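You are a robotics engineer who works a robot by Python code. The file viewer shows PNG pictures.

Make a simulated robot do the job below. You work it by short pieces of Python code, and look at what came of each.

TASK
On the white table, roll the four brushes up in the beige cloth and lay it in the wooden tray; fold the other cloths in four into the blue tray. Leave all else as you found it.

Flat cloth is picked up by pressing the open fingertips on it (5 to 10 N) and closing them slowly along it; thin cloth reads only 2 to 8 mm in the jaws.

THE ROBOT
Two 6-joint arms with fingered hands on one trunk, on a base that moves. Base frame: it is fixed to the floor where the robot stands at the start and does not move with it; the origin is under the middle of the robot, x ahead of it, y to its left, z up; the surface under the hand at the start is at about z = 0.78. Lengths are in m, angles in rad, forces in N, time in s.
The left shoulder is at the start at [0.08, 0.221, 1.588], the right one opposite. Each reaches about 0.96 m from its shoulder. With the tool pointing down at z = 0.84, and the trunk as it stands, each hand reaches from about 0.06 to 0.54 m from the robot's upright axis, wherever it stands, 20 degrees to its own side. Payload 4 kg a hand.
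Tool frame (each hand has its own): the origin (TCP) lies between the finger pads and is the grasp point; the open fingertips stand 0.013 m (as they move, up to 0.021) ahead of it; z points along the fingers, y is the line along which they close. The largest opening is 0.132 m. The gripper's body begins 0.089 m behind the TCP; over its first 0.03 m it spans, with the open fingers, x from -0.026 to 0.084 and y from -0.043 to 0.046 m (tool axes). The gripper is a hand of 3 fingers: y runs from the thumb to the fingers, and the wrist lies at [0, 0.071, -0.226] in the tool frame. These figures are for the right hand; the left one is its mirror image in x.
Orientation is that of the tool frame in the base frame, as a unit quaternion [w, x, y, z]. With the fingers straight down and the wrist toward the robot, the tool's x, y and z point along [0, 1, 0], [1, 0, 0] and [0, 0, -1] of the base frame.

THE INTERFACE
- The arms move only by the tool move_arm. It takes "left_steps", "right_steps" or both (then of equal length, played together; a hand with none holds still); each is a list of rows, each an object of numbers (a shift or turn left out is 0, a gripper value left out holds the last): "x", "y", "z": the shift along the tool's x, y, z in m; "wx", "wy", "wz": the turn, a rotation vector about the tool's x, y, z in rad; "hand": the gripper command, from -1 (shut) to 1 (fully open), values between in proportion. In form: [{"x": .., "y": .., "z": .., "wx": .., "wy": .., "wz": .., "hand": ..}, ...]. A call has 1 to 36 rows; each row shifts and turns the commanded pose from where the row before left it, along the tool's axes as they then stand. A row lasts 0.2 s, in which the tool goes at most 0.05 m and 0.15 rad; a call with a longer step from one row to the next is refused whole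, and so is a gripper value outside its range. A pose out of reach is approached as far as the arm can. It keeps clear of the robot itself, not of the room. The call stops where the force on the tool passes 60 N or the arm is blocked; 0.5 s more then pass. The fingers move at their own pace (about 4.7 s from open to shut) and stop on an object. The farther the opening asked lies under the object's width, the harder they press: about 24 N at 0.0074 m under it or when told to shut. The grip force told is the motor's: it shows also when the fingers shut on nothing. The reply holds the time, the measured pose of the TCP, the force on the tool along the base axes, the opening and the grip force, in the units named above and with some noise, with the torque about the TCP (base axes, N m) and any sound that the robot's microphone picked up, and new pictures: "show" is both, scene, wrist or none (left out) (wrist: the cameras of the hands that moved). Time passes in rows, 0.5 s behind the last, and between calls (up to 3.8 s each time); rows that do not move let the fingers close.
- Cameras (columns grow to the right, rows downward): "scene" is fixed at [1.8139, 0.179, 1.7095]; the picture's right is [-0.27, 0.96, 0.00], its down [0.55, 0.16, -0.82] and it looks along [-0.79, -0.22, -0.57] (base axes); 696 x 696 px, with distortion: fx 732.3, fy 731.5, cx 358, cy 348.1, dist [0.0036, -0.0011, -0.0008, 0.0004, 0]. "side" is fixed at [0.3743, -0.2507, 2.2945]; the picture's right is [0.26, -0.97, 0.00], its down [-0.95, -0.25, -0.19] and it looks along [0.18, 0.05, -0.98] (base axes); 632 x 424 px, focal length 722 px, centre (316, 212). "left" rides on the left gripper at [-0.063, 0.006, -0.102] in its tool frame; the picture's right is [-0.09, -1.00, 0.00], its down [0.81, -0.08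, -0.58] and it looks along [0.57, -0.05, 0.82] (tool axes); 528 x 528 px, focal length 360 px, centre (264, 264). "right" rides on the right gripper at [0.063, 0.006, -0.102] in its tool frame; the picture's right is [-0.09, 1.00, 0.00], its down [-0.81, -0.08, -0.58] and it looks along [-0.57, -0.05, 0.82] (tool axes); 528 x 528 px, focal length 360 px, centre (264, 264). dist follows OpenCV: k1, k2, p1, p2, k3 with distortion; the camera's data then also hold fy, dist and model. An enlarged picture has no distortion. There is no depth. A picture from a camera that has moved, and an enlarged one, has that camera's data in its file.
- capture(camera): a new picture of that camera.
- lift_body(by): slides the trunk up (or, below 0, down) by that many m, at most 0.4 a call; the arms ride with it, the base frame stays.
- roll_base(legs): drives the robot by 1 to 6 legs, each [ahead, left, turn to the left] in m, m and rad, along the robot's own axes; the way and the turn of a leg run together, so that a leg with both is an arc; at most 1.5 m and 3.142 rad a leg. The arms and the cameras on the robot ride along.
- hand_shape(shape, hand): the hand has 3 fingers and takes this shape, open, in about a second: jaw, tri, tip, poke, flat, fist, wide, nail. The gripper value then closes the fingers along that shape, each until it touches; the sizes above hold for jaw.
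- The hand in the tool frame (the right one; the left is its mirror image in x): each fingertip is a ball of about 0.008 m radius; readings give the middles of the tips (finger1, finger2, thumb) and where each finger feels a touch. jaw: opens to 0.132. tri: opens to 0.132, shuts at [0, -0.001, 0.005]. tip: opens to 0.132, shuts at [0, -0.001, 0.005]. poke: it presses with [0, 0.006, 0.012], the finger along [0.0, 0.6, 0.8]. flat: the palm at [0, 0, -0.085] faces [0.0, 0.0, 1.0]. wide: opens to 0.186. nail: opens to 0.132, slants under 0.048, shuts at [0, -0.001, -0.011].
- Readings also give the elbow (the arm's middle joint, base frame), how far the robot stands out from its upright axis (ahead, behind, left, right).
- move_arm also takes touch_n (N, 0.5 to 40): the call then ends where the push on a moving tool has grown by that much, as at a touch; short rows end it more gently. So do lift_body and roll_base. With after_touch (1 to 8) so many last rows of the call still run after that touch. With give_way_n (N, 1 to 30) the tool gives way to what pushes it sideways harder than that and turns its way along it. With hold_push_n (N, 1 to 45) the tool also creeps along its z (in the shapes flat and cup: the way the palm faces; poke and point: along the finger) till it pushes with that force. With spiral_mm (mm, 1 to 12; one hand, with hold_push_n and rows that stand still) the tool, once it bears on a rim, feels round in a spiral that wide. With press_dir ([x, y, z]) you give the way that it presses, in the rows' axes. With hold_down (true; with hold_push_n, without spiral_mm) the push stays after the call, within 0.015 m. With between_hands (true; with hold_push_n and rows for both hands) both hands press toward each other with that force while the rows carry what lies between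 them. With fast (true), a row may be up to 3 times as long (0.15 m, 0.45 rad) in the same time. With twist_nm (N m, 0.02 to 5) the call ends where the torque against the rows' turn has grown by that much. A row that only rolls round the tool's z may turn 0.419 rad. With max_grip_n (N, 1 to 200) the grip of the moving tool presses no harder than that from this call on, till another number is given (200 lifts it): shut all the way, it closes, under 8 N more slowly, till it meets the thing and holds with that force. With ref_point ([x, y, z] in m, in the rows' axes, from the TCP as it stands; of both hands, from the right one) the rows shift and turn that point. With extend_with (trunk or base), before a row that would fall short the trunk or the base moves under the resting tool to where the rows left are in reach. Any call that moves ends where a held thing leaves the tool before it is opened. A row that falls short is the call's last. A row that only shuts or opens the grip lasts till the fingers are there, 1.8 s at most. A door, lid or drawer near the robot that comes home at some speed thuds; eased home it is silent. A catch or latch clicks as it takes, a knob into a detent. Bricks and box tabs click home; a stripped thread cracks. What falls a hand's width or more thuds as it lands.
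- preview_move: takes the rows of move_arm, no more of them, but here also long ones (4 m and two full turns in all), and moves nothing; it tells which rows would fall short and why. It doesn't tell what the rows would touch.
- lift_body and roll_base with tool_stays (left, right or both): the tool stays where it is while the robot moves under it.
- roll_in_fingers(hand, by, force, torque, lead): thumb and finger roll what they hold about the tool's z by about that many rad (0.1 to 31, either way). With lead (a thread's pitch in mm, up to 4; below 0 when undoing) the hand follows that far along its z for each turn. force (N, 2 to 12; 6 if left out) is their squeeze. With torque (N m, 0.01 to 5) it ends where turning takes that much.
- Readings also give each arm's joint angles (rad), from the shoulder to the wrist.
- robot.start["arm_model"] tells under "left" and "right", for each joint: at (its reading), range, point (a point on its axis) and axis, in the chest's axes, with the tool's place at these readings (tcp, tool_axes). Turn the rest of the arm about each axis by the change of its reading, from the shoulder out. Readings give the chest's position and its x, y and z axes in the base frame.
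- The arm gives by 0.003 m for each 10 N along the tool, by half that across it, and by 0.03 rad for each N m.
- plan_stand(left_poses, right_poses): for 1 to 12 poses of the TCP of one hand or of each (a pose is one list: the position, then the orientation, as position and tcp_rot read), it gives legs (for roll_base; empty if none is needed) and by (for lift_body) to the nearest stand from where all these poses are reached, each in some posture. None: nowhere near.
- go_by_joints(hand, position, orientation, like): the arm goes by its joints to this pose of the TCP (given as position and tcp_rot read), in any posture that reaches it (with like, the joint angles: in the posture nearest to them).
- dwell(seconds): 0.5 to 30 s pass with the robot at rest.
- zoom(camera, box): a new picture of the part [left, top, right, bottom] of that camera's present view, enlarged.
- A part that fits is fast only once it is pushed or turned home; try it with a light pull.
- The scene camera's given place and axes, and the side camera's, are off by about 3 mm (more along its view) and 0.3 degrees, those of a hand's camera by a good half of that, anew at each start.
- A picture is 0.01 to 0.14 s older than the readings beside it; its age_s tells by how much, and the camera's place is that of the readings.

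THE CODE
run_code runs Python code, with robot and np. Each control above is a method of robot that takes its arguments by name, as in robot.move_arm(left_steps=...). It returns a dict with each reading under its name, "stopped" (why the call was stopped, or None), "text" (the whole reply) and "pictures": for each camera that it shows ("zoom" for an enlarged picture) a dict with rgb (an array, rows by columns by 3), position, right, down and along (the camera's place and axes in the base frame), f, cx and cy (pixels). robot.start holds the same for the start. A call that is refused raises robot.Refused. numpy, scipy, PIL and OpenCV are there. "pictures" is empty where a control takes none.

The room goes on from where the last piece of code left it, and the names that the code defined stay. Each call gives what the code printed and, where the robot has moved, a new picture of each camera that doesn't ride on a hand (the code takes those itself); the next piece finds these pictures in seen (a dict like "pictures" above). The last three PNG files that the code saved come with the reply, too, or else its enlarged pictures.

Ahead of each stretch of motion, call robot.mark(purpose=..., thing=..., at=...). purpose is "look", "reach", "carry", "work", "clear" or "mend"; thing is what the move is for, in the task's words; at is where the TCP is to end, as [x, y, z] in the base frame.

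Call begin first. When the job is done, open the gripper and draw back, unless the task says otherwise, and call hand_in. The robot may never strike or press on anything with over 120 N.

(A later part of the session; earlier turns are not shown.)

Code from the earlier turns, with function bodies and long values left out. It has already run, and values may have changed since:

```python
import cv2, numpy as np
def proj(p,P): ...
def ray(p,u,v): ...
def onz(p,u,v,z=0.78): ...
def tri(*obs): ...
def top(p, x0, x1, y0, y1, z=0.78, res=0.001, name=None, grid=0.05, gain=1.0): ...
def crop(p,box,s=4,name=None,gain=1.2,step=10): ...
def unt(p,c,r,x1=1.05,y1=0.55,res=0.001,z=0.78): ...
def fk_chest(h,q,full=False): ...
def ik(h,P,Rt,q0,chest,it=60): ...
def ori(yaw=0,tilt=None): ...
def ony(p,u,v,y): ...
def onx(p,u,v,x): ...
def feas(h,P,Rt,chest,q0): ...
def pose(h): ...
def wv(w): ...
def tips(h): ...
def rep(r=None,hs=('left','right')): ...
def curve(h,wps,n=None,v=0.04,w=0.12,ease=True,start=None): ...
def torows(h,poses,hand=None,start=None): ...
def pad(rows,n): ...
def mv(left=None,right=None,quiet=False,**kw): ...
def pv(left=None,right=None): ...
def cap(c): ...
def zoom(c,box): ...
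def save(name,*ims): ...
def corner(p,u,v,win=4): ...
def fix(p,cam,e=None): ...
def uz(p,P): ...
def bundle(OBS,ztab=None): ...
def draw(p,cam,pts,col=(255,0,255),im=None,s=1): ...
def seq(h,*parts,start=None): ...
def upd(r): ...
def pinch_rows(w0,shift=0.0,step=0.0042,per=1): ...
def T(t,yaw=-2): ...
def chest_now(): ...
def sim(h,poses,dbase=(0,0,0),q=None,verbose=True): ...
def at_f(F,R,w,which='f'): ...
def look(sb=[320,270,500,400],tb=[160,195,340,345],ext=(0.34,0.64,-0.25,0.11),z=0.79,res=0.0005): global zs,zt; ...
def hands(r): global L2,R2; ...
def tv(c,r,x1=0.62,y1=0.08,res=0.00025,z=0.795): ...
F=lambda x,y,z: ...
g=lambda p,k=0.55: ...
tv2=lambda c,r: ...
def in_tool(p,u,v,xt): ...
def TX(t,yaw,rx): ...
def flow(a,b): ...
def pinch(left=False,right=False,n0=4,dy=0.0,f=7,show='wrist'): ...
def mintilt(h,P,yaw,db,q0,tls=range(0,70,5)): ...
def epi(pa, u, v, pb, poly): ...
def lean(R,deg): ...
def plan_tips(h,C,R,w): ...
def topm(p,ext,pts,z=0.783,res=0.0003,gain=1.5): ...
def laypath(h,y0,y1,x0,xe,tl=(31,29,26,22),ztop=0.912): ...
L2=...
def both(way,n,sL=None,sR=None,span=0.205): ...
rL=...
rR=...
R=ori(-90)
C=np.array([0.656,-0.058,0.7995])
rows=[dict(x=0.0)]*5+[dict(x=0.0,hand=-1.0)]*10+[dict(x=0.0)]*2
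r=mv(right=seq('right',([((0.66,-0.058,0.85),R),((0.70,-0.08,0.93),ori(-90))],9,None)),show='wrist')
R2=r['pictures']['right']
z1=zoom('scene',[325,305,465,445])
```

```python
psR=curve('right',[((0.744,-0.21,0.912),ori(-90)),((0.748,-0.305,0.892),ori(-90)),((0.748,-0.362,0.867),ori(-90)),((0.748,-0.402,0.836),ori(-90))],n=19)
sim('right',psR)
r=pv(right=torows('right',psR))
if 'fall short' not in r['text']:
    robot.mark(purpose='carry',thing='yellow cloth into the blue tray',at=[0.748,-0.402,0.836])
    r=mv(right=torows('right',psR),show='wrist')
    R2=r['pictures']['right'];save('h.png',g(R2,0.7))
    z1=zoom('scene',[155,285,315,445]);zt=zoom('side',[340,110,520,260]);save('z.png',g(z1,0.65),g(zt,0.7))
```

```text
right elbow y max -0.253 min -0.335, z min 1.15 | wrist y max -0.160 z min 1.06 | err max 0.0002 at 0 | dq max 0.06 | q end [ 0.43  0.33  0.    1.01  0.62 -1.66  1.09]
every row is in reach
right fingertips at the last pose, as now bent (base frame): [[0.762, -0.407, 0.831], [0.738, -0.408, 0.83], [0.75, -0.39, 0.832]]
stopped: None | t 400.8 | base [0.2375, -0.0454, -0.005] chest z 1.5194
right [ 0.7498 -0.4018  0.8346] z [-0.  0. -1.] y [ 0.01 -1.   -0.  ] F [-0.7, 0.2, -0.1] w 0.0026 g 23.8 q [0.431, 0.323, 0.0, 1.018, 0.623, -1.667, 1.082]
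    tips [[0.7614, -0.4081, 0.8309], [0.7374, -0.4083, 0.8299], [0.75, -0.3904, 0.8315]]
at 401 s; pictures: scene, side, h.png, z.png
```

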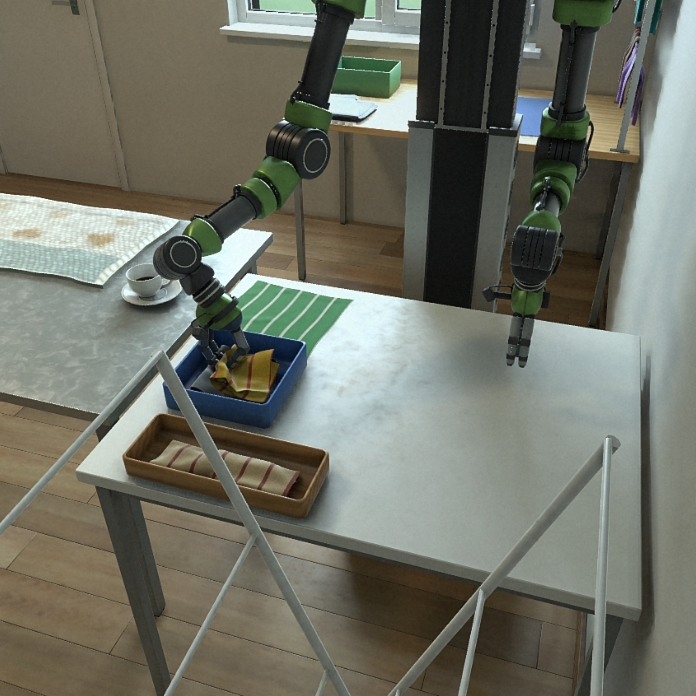

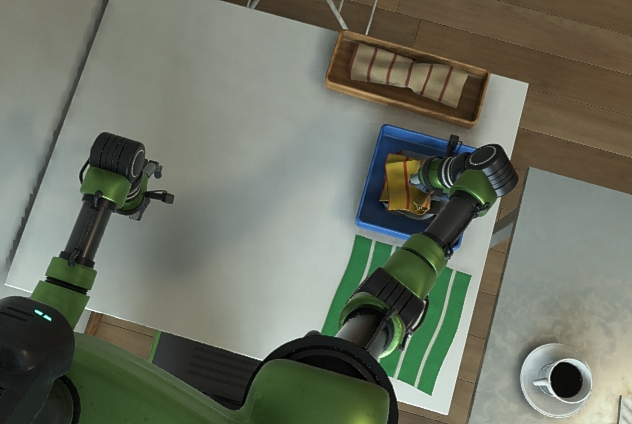

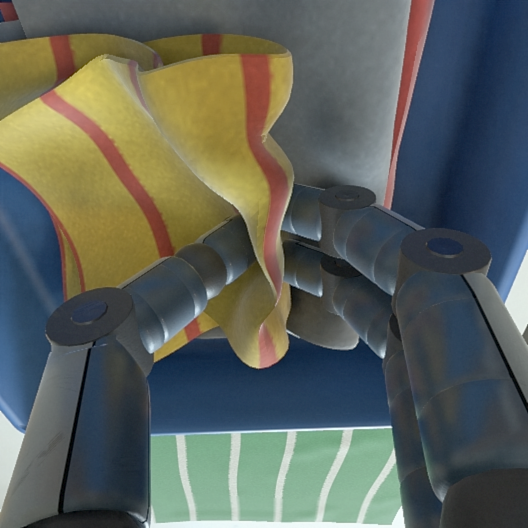

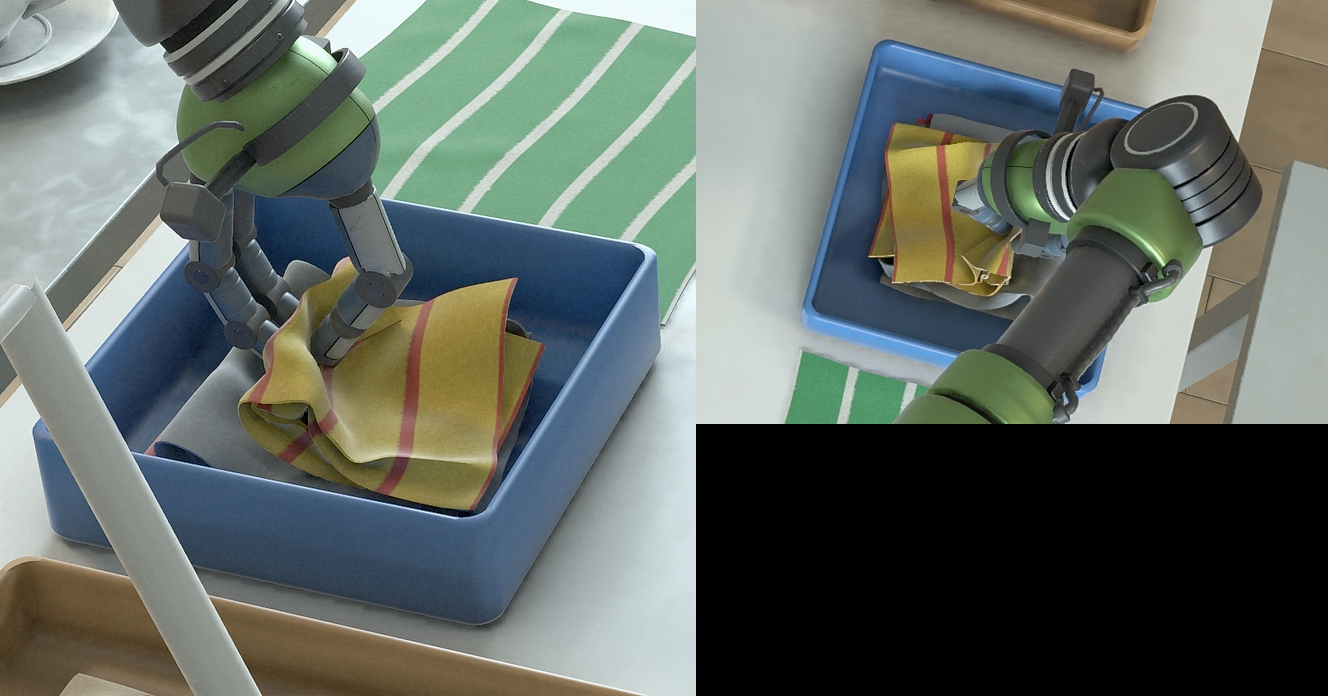

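```python
R=ori(-90,[17,0,0])
rows=seq('right',([((0.75,-0.408,0.838),R)],3,None),([((0.75,-0.406,0.841),R)],3,wv(0.036)),([((0.75,-0.416,0.865),ori(-90,[9,0,0])),((0.745,-0.42,0.895),ori(-90))],5,None))
r=pv(right=rows)
if 'fall short' not in r['text']:
    robot.mark(purpose='clear',thing='yellow cloth',at=[0.745,-0.42,0.895])
    r=mv(right=rows,show='wrist')
    R2=r['pictures']['right'];save('h.png',g(R2,0.7))
    z1=zoom('scene',[155,285,315,445]);zt=zoom('side',[340,110,520,260]);save('z.png',g(z1,0.65),g(zt,0.7))
```

```text
every row is in reach
right fingertips at the last pose, as now bent (base frame): [[0.757, -0.426, 0.891], [0.733, -0.427, 0.89], [0.745, -0.409, 0.892]]
stopped: None | t 403.6 | base [0.2375, -0.0454, -0.005] chest z 1.5194
right [ 0.7449 -0.4196  0.8955] z [ 0.01  0.   -1.  ] y [-0. -1. -0.] F [-0.3, -0.1, -0.5] w 0.0377 g 0.0 q [0.471, 0.279, 0.0, 1.262, 0.642, -1.841, 1.171]
    tips [[0.7569, -0.4461, 0.8906], [0.7329, -0.4456, 0.8904], [0.7456, -0.3923, 0.8913]]
at 404 s; pictures: scene, side, h.png, z.png
```

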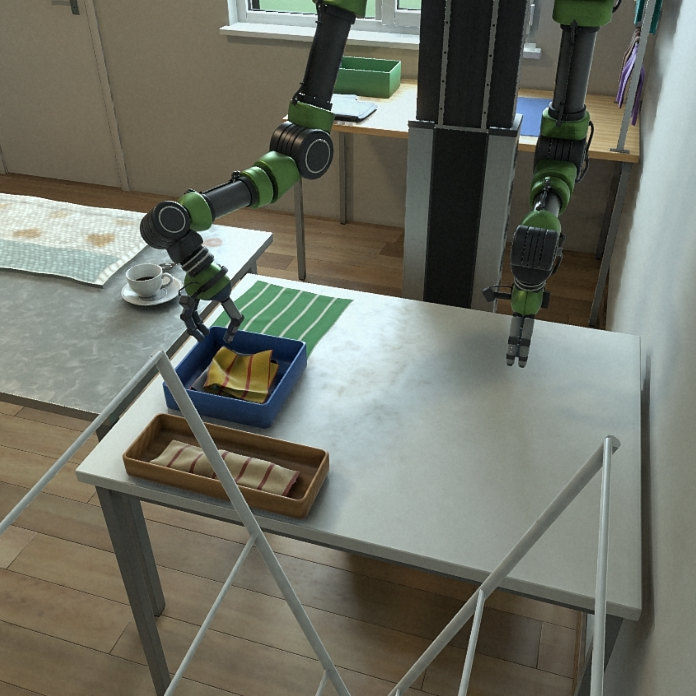

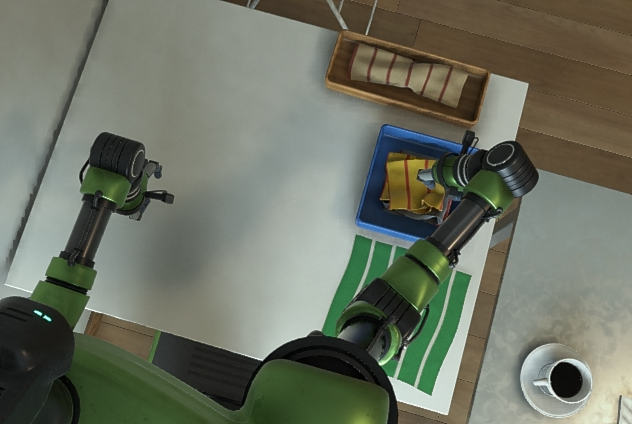

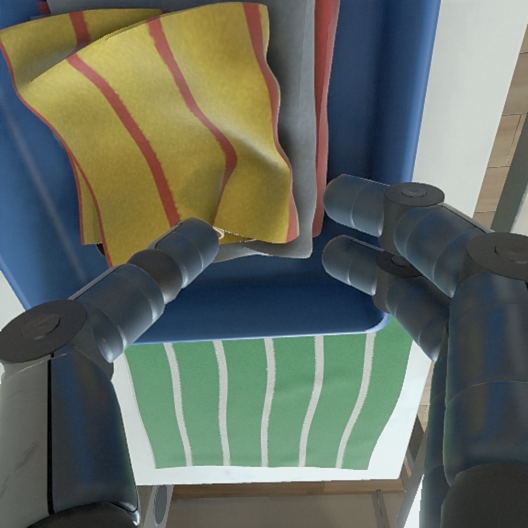

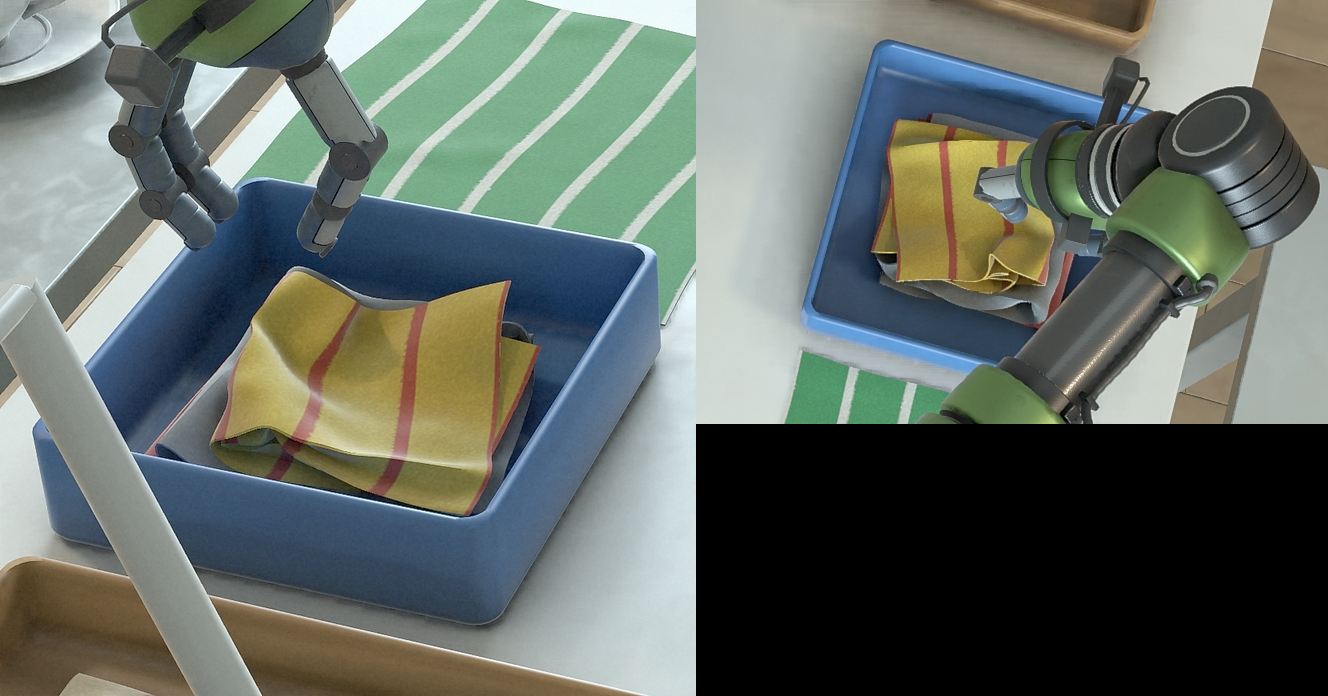

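```python
fs=fix(z1,'scene');ft=fix(zt,'side');fr=fix(R2,'right')
for nm,a,b in [('top corner',(508,281),(202,280)),('2nd corner',(540,348),(176,250)),('top far',(491,462),(191,150)),('low far',(470,514),(199,122)),('crease near',(290,272),(349,283))]:
    print(nm,tri((fs,*a),(ft,*b)))
print('crease far',tri((fs,213,437),(fr,266,5)))
zg=zoom('side',[300,220,500,420]);fg=fix(zg,'side');zs=zoom('scene',[205,255,365,415]);fs2=fix(zs,'scene')
save('a.png',top(fg,0.32,0.66,-0.56,-0.22,z=0.7815,res=0.0005,gain=1.2,grid=0.02),top(fs2,0.32,0.66,-0.56,-0.22,z=0.7815,res=0.0005,gain=1.1,grid=0.02))
```

```text
top corner (array([ 0.6885, -0.3272,  0.8374]), [0.0003190713985154321, 0.00031907139851539303])
2nd corner (array([ 0.7097, -0.3041,  0.8179]), [0.00028180083831093273, 0.00028180083831080626])
top far (array([ 0.7887, -0.2972,  0.8117]), [0.000728564208070652, 0.0007285642080707854])
low far (array([ 0.8143, -0.2979,  0.8016]), [0.0005432313314163405, 0.000543231331416424])
crease near (array([ 0.7129, -0.4296,  0.8391]), [0.0012473844799260631, 0.0012473844799260338])
crease far (array([ 0.8113, -0.4241,  0.8152]), [0.00038183623241493727, 0.0003818362324149065])
at 404 s; pictures: a.png
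```

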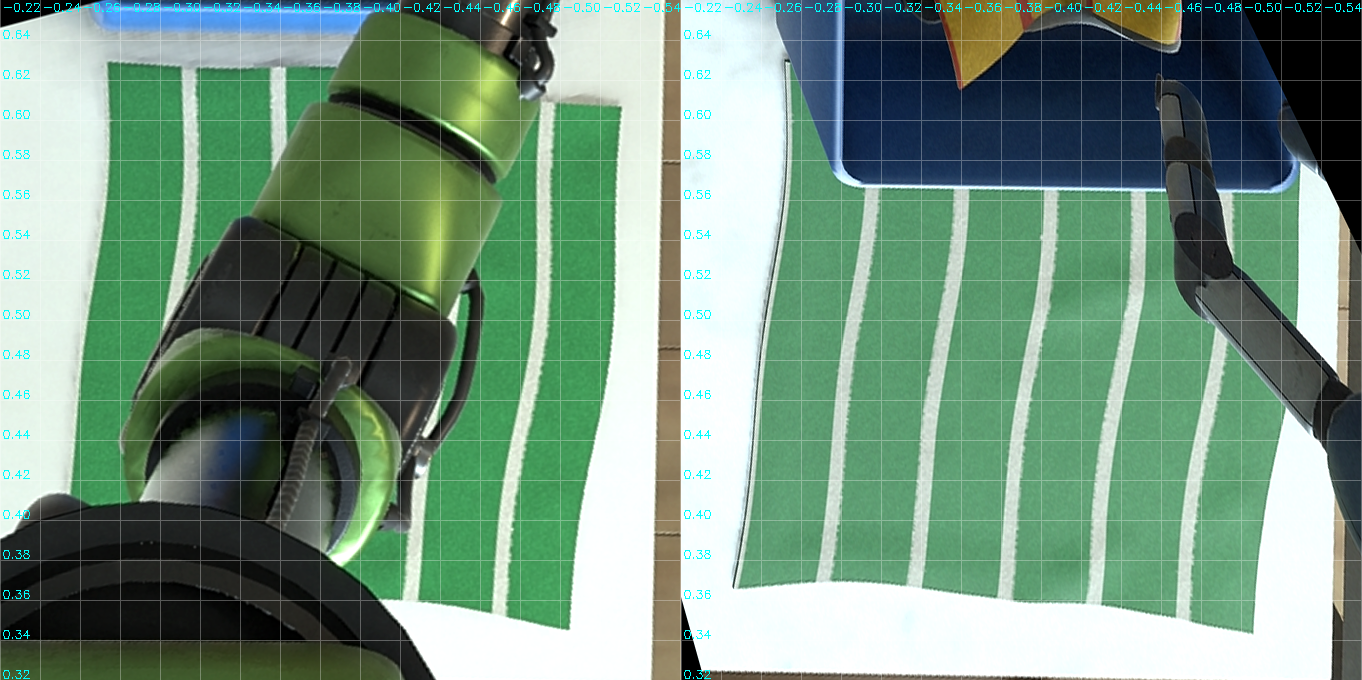

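```python
R=ori(-90);C=np.array([0.716,-0.390,0.822])
robot.mark(purpose='work',thing='yellow cloth: smooth it',at=C.tolist())
r=mv(right=seq('right',([((0.72,-0.395,0.86),R),(C,R)],6,wv(0.038))))
rows=[dict(x=0.0)]*6+[dict(y=-0.0025,hand=wv(0.063))]*5+[dict(x=0.0)]*1
r=mv(right=rows,hold_push_n=6,show='wrist');Ra=r['pictures']['right']
za=zoom('scene',[155,285,315,445])
P,_=pose('right')
robot.mark(purpose='clear',thing='yellow cloth',at=[0.70,-0.40,0.89])
r=mv(right=seq('right',([(P+[0,0,0.045],R),((0.70,-0.40,0.89),ori(-85))],6,None)),show='wrist')
R2=r['pictures']['right'];save('h.png',g(Ra,0.7),g(R2,0.7))
z1=zoom('scene',[155,285,315,445]);zt=zoom('side',[340,110,520,260]);save('z.png',g(za,0.65),g(z1,0.65))
```

```text
stopped: None | t 405.4 | base [0.2375, -0.0454, -0.005] chest z 1.5195
right [ 0.716  -0.3906  0.822 ] z [ 0.  0. -1.] y [-0. -1. -0.] F [-0.1, -0.4, 0.9] w 0.0392 g 0.0 q [0.442, 0.22, 0.0, 1.126, 0.625, -1.67, 1.084]
    tips [[0.7285, -0.4178, 0.8168], [0.7047, -0.4169, 0.8164], [0.7155, -0.363, 0.8184]]
stopped: None | t 408.2 | base [0.2375, -0.0454, -0.005] chest z 1.5195
right [ 0.7158 -0.3778  0.8123] z [ 0.  0. -1.] y [-0. -1. -0.] F [-0.9, -1.1, 2.1] w 0.0448 g 1.7 q [0.415, 0.213, 0.0, 1.103, 0.632, -1.632, 1.087]
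    tips [[0.7275, -0.4056, 0.8085], [0.7039, -0.407, 0.8083], [0.7158, -0.3465, 0.8087]]
stopped: None | t 410.1 | base [0.2375, -0.0454, -0.005] chest z 1.5194
right [ 0.7001 -0.3994  0.8898] z [-0.   -0.01 -1.  ] y [ 0.09 -1.    0.01] F [-0.4, -0.2, -0.4] w 0.0622 g 0.0 q [0.463, 0.157, 0.0, 1.412, 0.611, -1.916, 1.122]
    tips [[0.7157, -0.4373, 0.8849], [0.6912, -0.4389, 0.8847], [0.6965, -0.3601, 0.8857]]
at 410 s; pictures: scene, side, h.png, z.png
```

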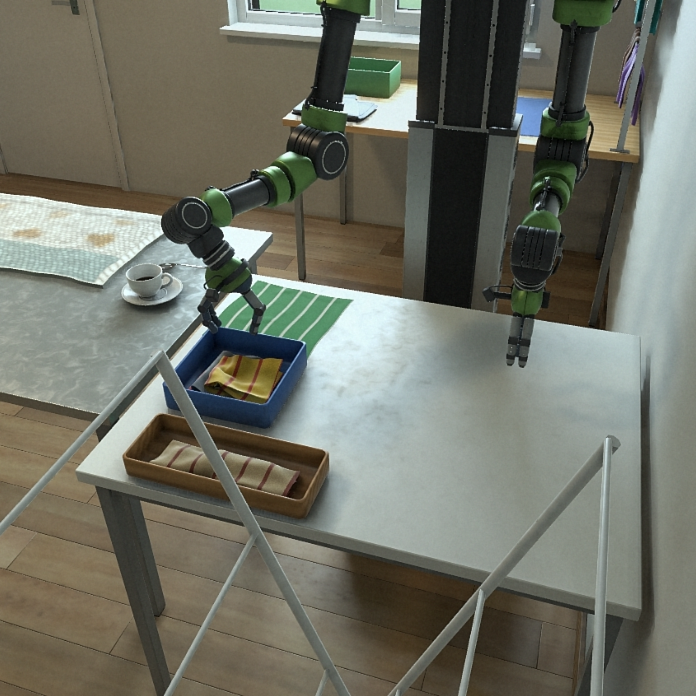

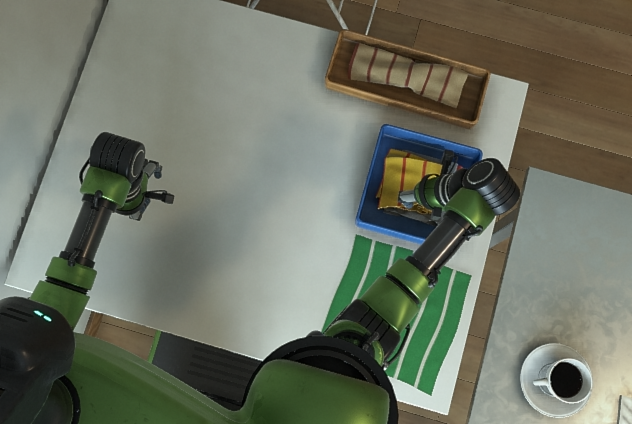

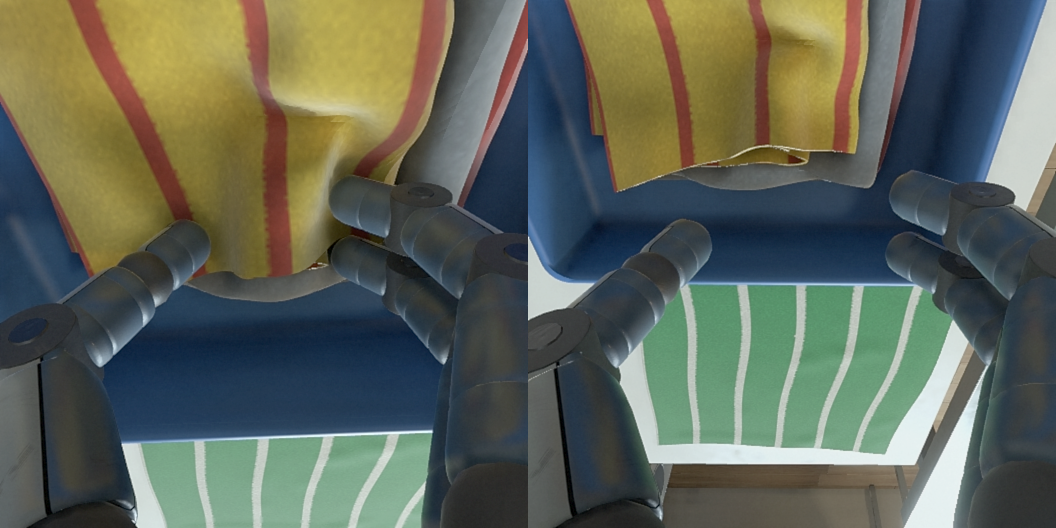

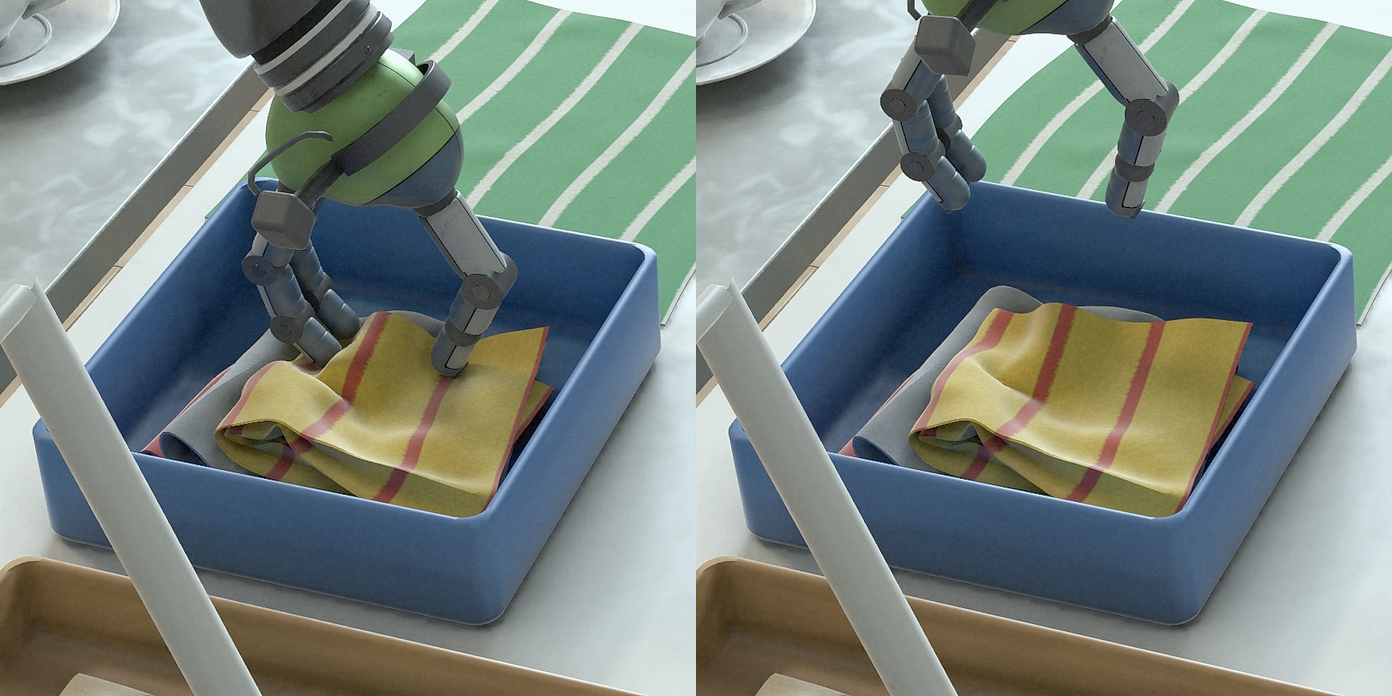

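```python
CL=np.array([0.4975,-0.289,0.7975]);CR=np.array([0.4785,-0.502,0.7975]);RG=lean(ori(-5),0.3)
psR=curve('right',[((0.60,-0.45,0.885),ori(-55,[0,-12,0])),(CR+[0.025,0.003,0.035],ori(-10,[0,-8,0])),(CR,RG)])
n=len(psR)+2
psR=curve('right',[((0.60,-0.45,0.885),ori(-55,[0,-12,0])),(CR+[0.025,0.003,0.035],ori(-10,[0,-8,0])),(CR,RG)],n=n)
psL=curve('left',[((0.55,-0.05,0.855),ori(-2,[0,-14,0])),(CL+[0.01,0.025,0.03],ori(-5,[0,-4,0])),(CL,RG)],n=n)
print(n,min(np.linalg.norm(a[0]-b[0]) for a,b in zip(psL,psR)))
sim('left',psL);sim('right',psR)
r=pv(left=torows('left',psL),right=torows('right',psR))
```

```text
18 0.21384573879317775
left elbow y max 0.192 min -0.061, z min 1.14 | wrist y max 0.145 z min 1.03 | err max 0.0079 at 17 | dq max 0.25 | q end [-1.07  0.68  0.    0.29  0.57 -1.43  0.77]
right elbow y max -0.268 min -0.313, z min 1.14 | wrist y max -0.471 z min 1.02 | err max 0.0556 at 8 | dq max 0.17 | q end [ 0.78 -0.06  0.    1.39 -0.45 -1.87 -0.71]
left hand would fall short: row 18 (row 18: the arm is stretched; short by 0.005 m and 0.0 rad; the last pose is in reach with the trunk moved by -0.1 m; with extend_with the robot looks for a place from which the rows are in reach)
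right hand would fall short: row 4, 5, 6, 7, 8, 9, 10, 11, 12, 13, 14, 16 (row 4: joint 5 at its end (1 is at the shoulder); short by 0.013 m and 0.07 rad; another posture of the arm reaches the last pose; with extend_with the robot looks for a place from which the rows are in reach)
left fingertips at the last pose, as now bent (base frame): [[0.527, -0.304, 0.792], [0.529, -0.28, 0.792], [0.47, -0.287, 0.793]]
right fingertips at the last pose, as now bent (base frame): [[0.518, -0.494, 0.792], [0.516, -0.518, 0.792], [0.439, -0.499, 0.794]]
at 410 s; pictures: scene, side
```

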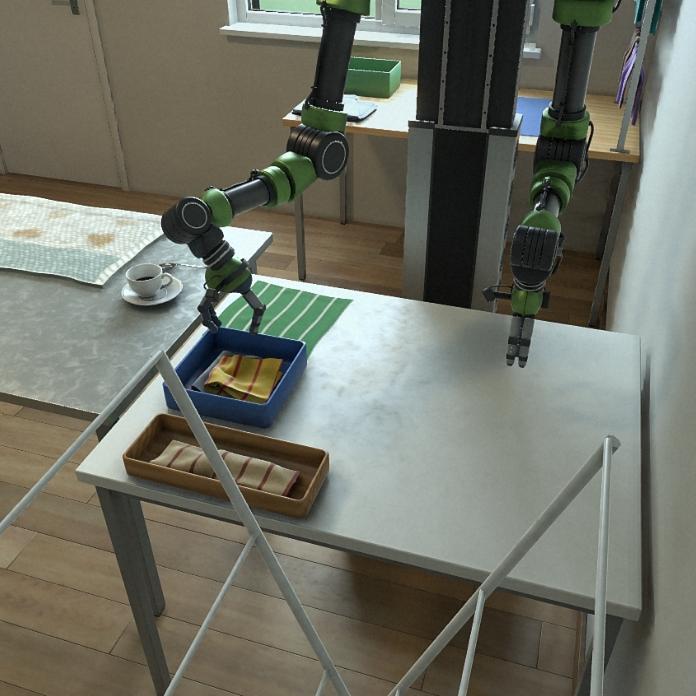

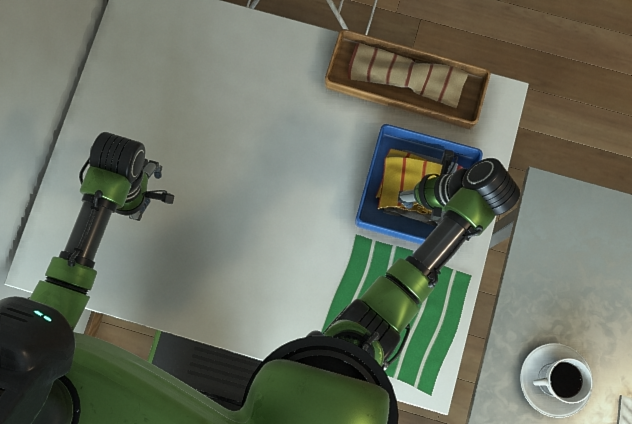

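```python
robot.mark(purpose='reach',thing='green cloth',at=CR.tolist())
r=upd(robot.roll_base(legs=[[0,-0.08,0]]));rep(r)
for t1,t2 in [(20,10),(24,13)]:
    psR=curve('right',[((0.61,-0.49,0.882),ori(-55,[0,-t1,0])),(CR+[0.03,0.003,0.035],ori(-12,[0,-t2,0])),(CR,RG)],n=17)
    psL=curve('left',[((0.55,-0.10,0.855),ori(-2,[0,-15,0])),(CL+[0.01,0.025,0.03],ori(-5,[0,-5,0])),(CL,RG)],n=17)
    sim('left',psL);sim('right',psR)
    r=pv(left=torows('left',psL),right=torows('right',psR))
    if 'fall short' not in r['text']: break
```

```text
stopped: None | t 412.1 | base [0.2324, -0.1333, -0.006] chest z 1.5194
left [0.5996 0.0786 0.86  ] z [ 0.3   0.   -0.95] y [ 0.95 -0.    0.3 ] F [-0.2, 1.1, 0.4] w 0.0411 g 0.1 q [-0.04, -0.262, 0.0, 1.796, 0.014, -1.923, 0.047]
    tips [[0.628, 0.0659, 0.8635], [0.6285, 0.09, 0.8644], [0.5719, 0.0791, 0.847]]
right [ 0.6989 -0.4806  0.8904] z [-0.   -0.01 -1.  ] y [ 0.09 -1.    0.01] F [-0.6, -0.5, -0.1] w 0.0622 g 0.1 q [0.463, 0.159, 0.0, 1.412, 0.609, -1.916, 1.122]
    tips [[0.7145, -0.5185, 0.8855], [0.6899, -0.5201, 0.8853], [0.6954, -0.4413, 0.8863]]
left elbow y max 0.115 min -0.037, z min 1.14 | wrist y max 0.065 z min 1.02 | err max 0.0000 at 16 | dq max 0.13 | q end [-0.98  0.32  0.    0.9   0.54 -1.68  0.84]
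right elbow y max -0.318 min -0.391, z min 1.14 | wrist y max -0.508 z min 1.02 | err max 0.0143 at 9 | dq max 0.17 | q end [ 0.58 -0.2   0.    1.51 -0.34 -1.94 -0.52]
right hand would fall short: row 9 (row 9: joint 5 at its end (1 is at the shoulder); short by 0.015 m and 0.105 rad; another posture of the arm reaches the last pose; with extend_with the robot looks for a place from which the rows are in reach)
left fingertips at the last pose, as now bent (base frame): [[0.524, -0.304, 0.793], [0.526, -0.28, 0.793], [0.467, -0.287, 0.794]]
right fingertips at the last pose, as now bent (base frame): [[0.518, -0.494, 0.792], [0.516, -0.518, 0.792], [0.439, -0.499, 0.793]]
left elbow y max 0.115 min -0.037, z min 1.14 | wrist y max 0.065 z min 1.02 | err max 0.0000 at 16 | dq max 0.13 | q end [-0.98  0.32  0.    0.9   0.54 -1.68  0.84]
right elbow y max -0.311 min -0.390, z min 1.14 | wrist y max -0.508 z min 1.02 | err max 0.0000 at 6 | dq max 0.19 | q end [ 0.58 -0.2   0.    1.51 -0.34 -1.94 -0.52]
every row is in reach
left fingertips at the last pose, as now bent (base frame): [[0.524, -0.304, 0.793], [0.526, -0.28, 0.793], [0.467, -0.287, 0.794]]
right fingertips at the last pose, as now bent (base frame): [[0.518, -0.494, 0.792], [0.516, -0.518, 0.792], [0.439, -0.499, 0.793]]
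at 412 s; pictures: scene, side
```

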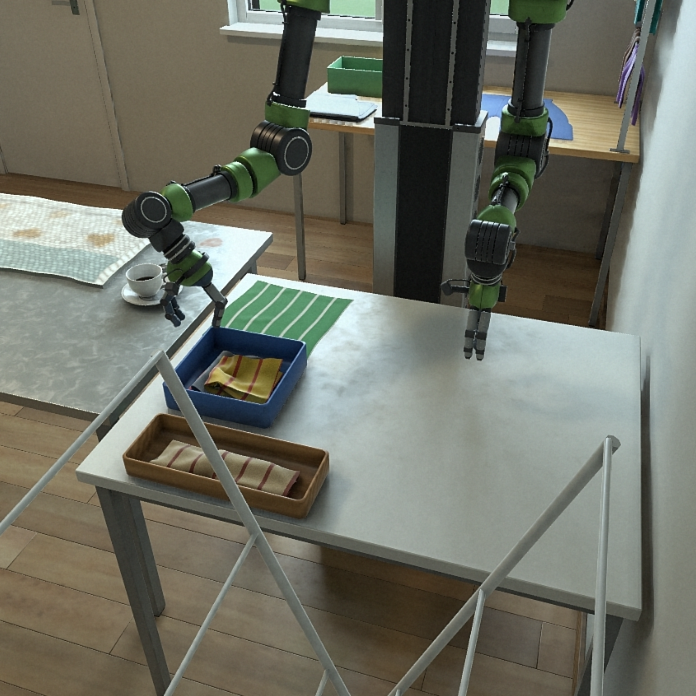

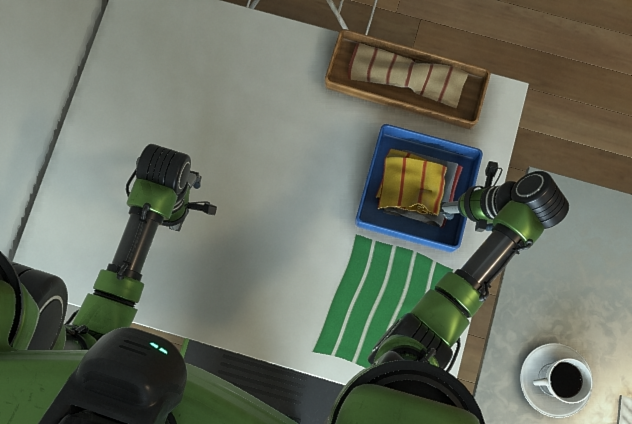

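```python
robot.mark(purpose='reach',thing='green cloth, middle line',at=CR.tolist())
r=mv(left=torows('left',psL,wv(0.032)),right=torows('right',psR,wv(0.032)),show='wrist');hands(r)
fl=fix(L2,'left');fr=fix(R2,'right')
pts=list(tips('left'))+list(tips('right'))
zs=zoom('scene',[205,245,375,415]);fs=fix(zs,'scene')
save('a.png',topm(fl,(0.34,0.65,-0.40,-0.22),pts,z=0.7815,res=0.0005,gain=1.2),topm(fr,(0.34,0.65,-0.56,-0.40),pts,z=0.7815,res=0.0005,gain=1.2),draw(zs,'scene',pts))
```

```text
stopped: None | t 416.1 | base [0.2324, -0.1332, -0.006] chest z 1.5194
left [ 0.4967 -0.2896  0.7974] z [ 0.  0. -1.] y [ 1.   -0.09  0.  ] F [-0.3, 0.2, 0.0] w 0.0322 g 0.0 q [-0.99, 0.307, 0.0, 0.923, 0.538, -1.684, 0.85]
    tips [[0.5184, -0.3035, 0.7916], [0.5216, -0.2795, 0.7929], [0.4717, -0.2872, 0.793]]
right [ 0.4781 -0.5029  0.7976] z [-0.01  0.   -1.  ] y [ 1.   -0.08 -0.01] F [-0.3, -0.7, 0.4] w 0.0326 g 0.0 q [0.583, -0.204, 0.0, 1.525, -0.342, -1.939, -0.529]
    tips [[0.5032, -0.4926, 0.7921], [0.501, -0.5175, 0.7932], [0.4534, -0.5011, 0.7936]]
at 416 s; pictures: scene, side, h.png, a.png
```

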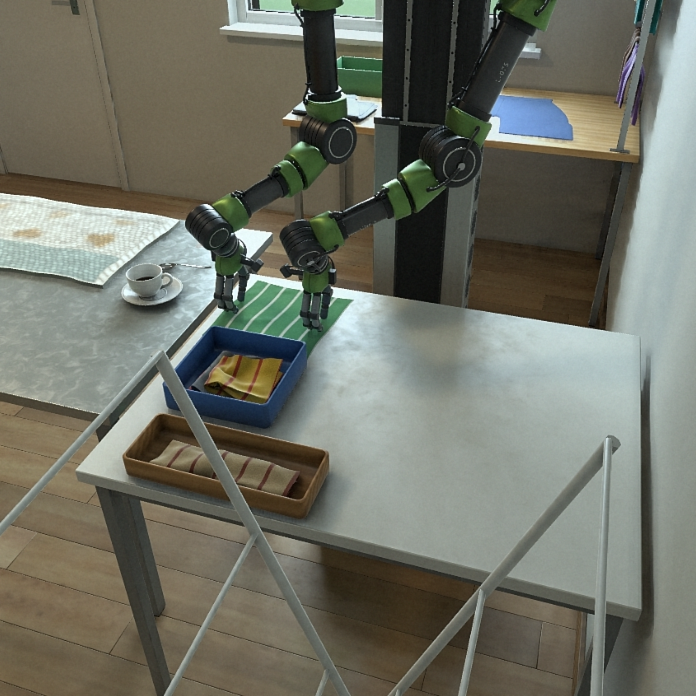

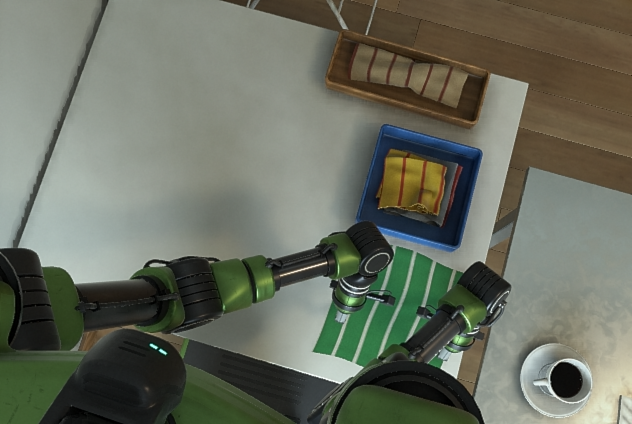

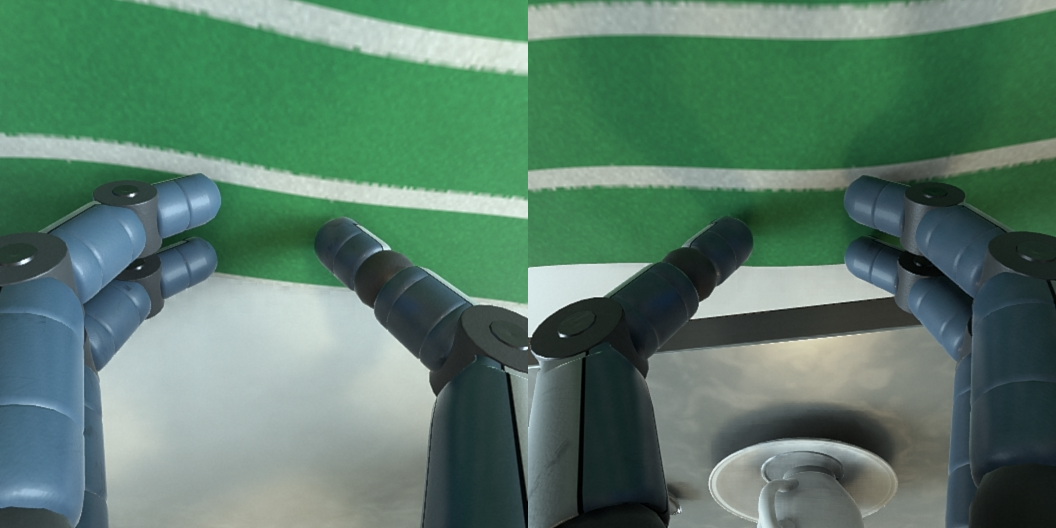

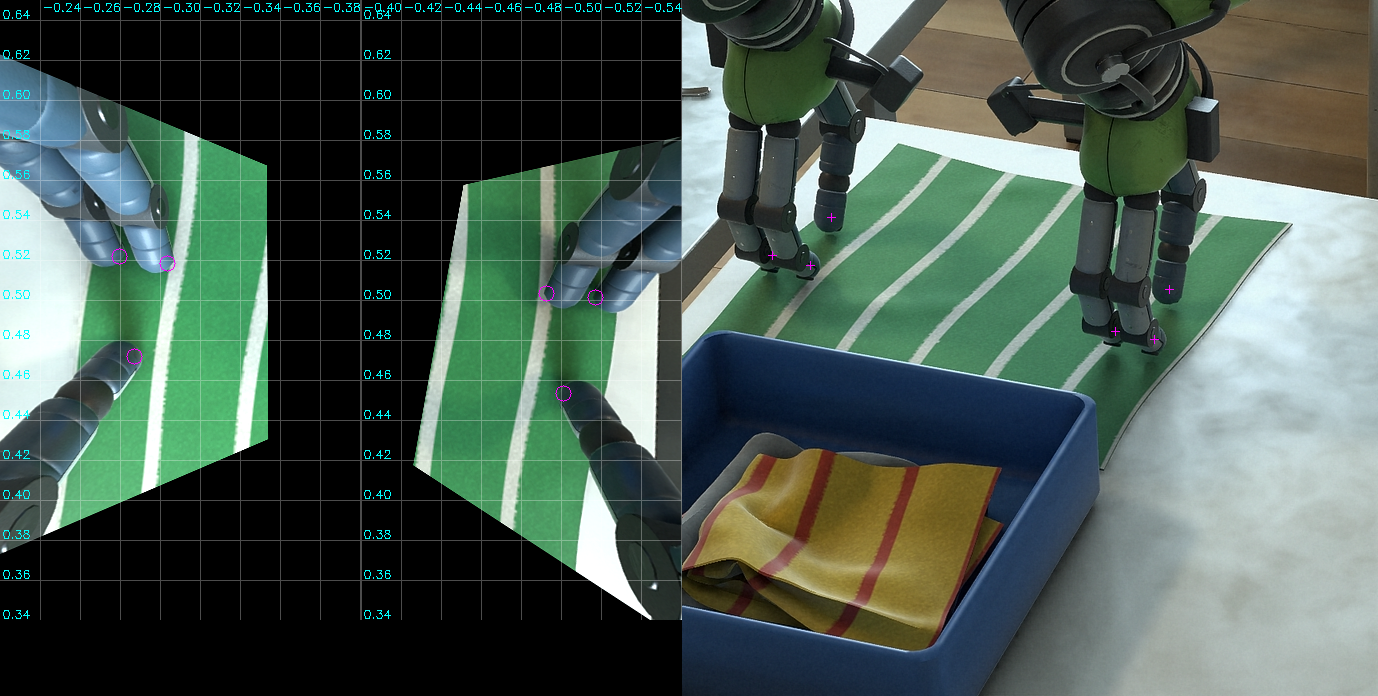

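```python
r=pinch(left=True,right=True,n0=5,f=8);L2=r['pictures']['left'];R2=r['pictures']['right'];save('h.png',g(L2,0.8),g(R2,0.8))
zs=zoom('scene',[205,245,375,415]);zt=zoom('side',[300,220,500,420]);save('z.png',g(zs,0.8),g(zt,0.8))
```

```text
stopped: None | t 420.9 | base [0.2324, -0.1332, -0.006] chest z 1.5195
left [ 0.4975 -0.2914  0.7937] z [ 0.  0. -1.] y [ 1.   -0.09  0.  ] F [0.6, -0.2, 8.1] w 0.0044 g 23.7 q [-0.99, 0.323, 0.0, 0.887, 0.536, -1.667, 0.838]
    tips [[0.4993, -0.3037, 0.7916], [0.5003, -0.2801, 0.7899], [0.4916, -0.2913, 0.7931]]
right [ 0.4791 -0.5032  0.7956] z [-0.  0. -1.] y [ 1.   -0.08 -0.  ] F [0.0, 0.8, 7.7] w 0.0 g 23.8 q [0.583, -0.199, 0.0, 1.515, -0.34, -1.932, -0.525]
    tips [[0.4853, -0.492, 0.7905], [0.4849, -0.5164, 0.7904], [0.4709, -0.5025, 0.7913]]
at 421 s; pictures: scene, side, h.png, z.png
```

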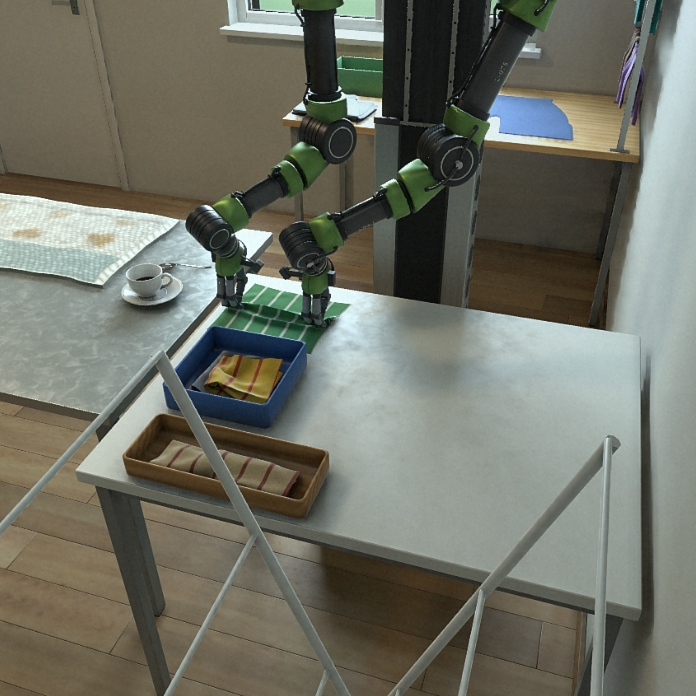

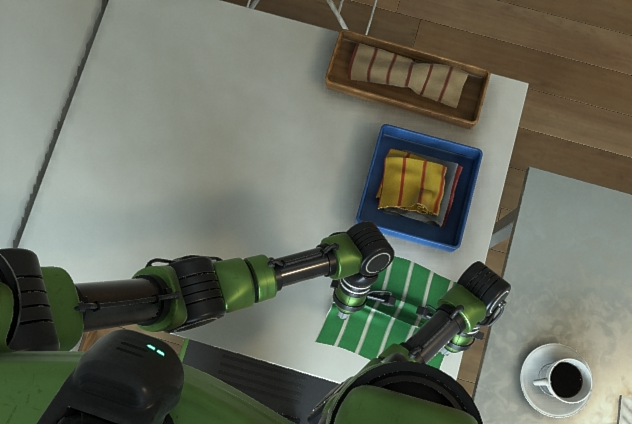

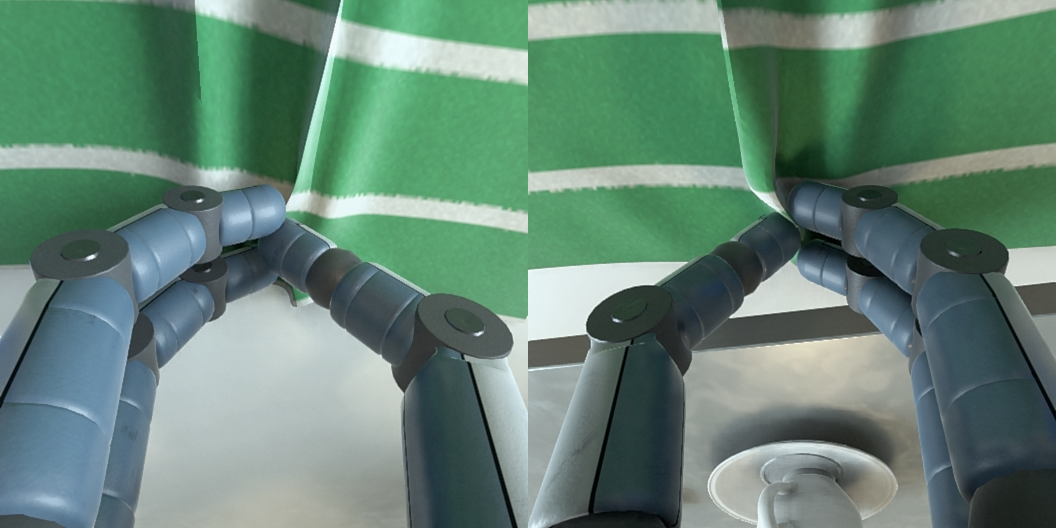

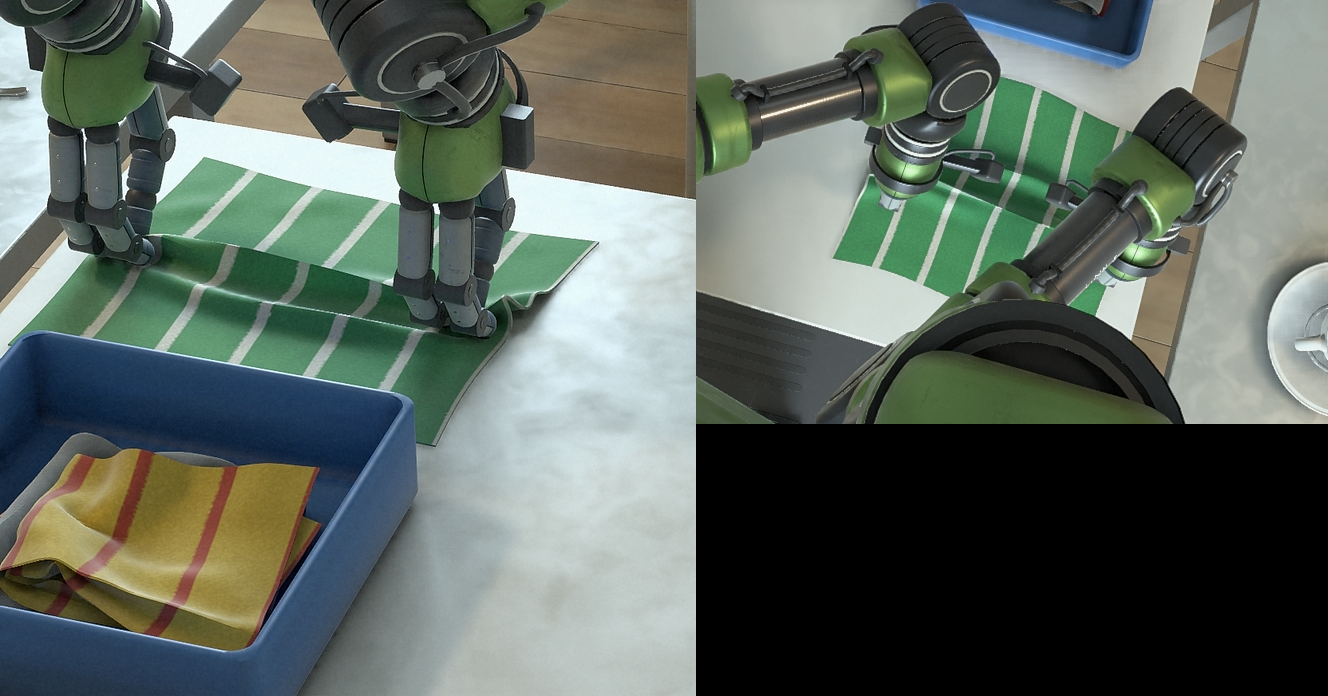

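```python
def gw(P,t,yaw,span=0.2125):
    P=np.array(P,float);d=np.array([np.sin(np.radians(yaw)),-np.cos(np.radians(yaw)),0])
    R=ori(yaw,[0,-t,0]);return (P,R),(P+span*d,R)
way=[((0.515,-0.275,0.84),13,-4.5),((0.545,-0.19,0.91),29,-3),((0.55,-0.05,0.935),33,-1),((0.55,0.04,0.935),33,0)]
WL,WR=zip(*[gw(*w) for w in way])
a=curve('left',WL[:1],n=5);b=curve('right',WR[:1],n=5)
c=curve('left',WL[1:],n=14,start=a[-1]);d=curve('right',WR[1:],n=14,start=b[-1])
sim('left',a+c);sim('right',b+d)
r=pv(left=torows('left',a+c),right=torows('right',b+d))
if 'fall short' not in r['text']:
    robot.mark(purpose='work',thing='green cloth: first fold',at=WR[-1][0].tolist())
    r=mv(left=torows('left',a),right=torows('right',b),show='wrist');hands(r)
    zs=zoom('scene',[205,245,375,415]);save('z.png',g(zs,0.8))
```

```text
left elbow y max 0.168 min -0.032, z min 1.14 | wrist y max 0.040 z min 1.03 | err max 0.0000 at 1 | dq max 0.11 | q end [-0.28 -0.55  0.    2.18  0.04 -1.75  0.29]
right elbow y max -0.295 min -0.427, z min 1.15 | wrist y max -0.172 z min 1.03 | err max 0.0002 at 0 | dq max 0.18 | q end [-0.8  -0.35  0.    2.06  0.09 -1.79  0.81]
right hand would fall short: row 8, 9, 10, 11, 12, 13, 14, 15, 16, 17, 18, 19 (row 8: the arm would meet the robot's body; short by 0.014 m and 0.035 rad; no clear posture reaches the last pose from here; it does with the base 0.1 m ahead and 0.0 to the left; it does with the tool turned by [0.0, -0.524, 0.0] rad about the base axes; with extend_with the robot looks for a place from which the rows are in reach)
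left fingertips at the last pose, as now bent (base frame): [[0.554, 0.03, 0.932], [0.555, 0.054, 0.93], [0.546, 0.042, 0.929]]
right fingertips at the last pose, as now bent (base frame): [[0.558, -0.16, 0.93], [0.558, -0.184, 0.931], [0.546, -0.172, 0.924]]
at 421 s; pictures: scene, side
```

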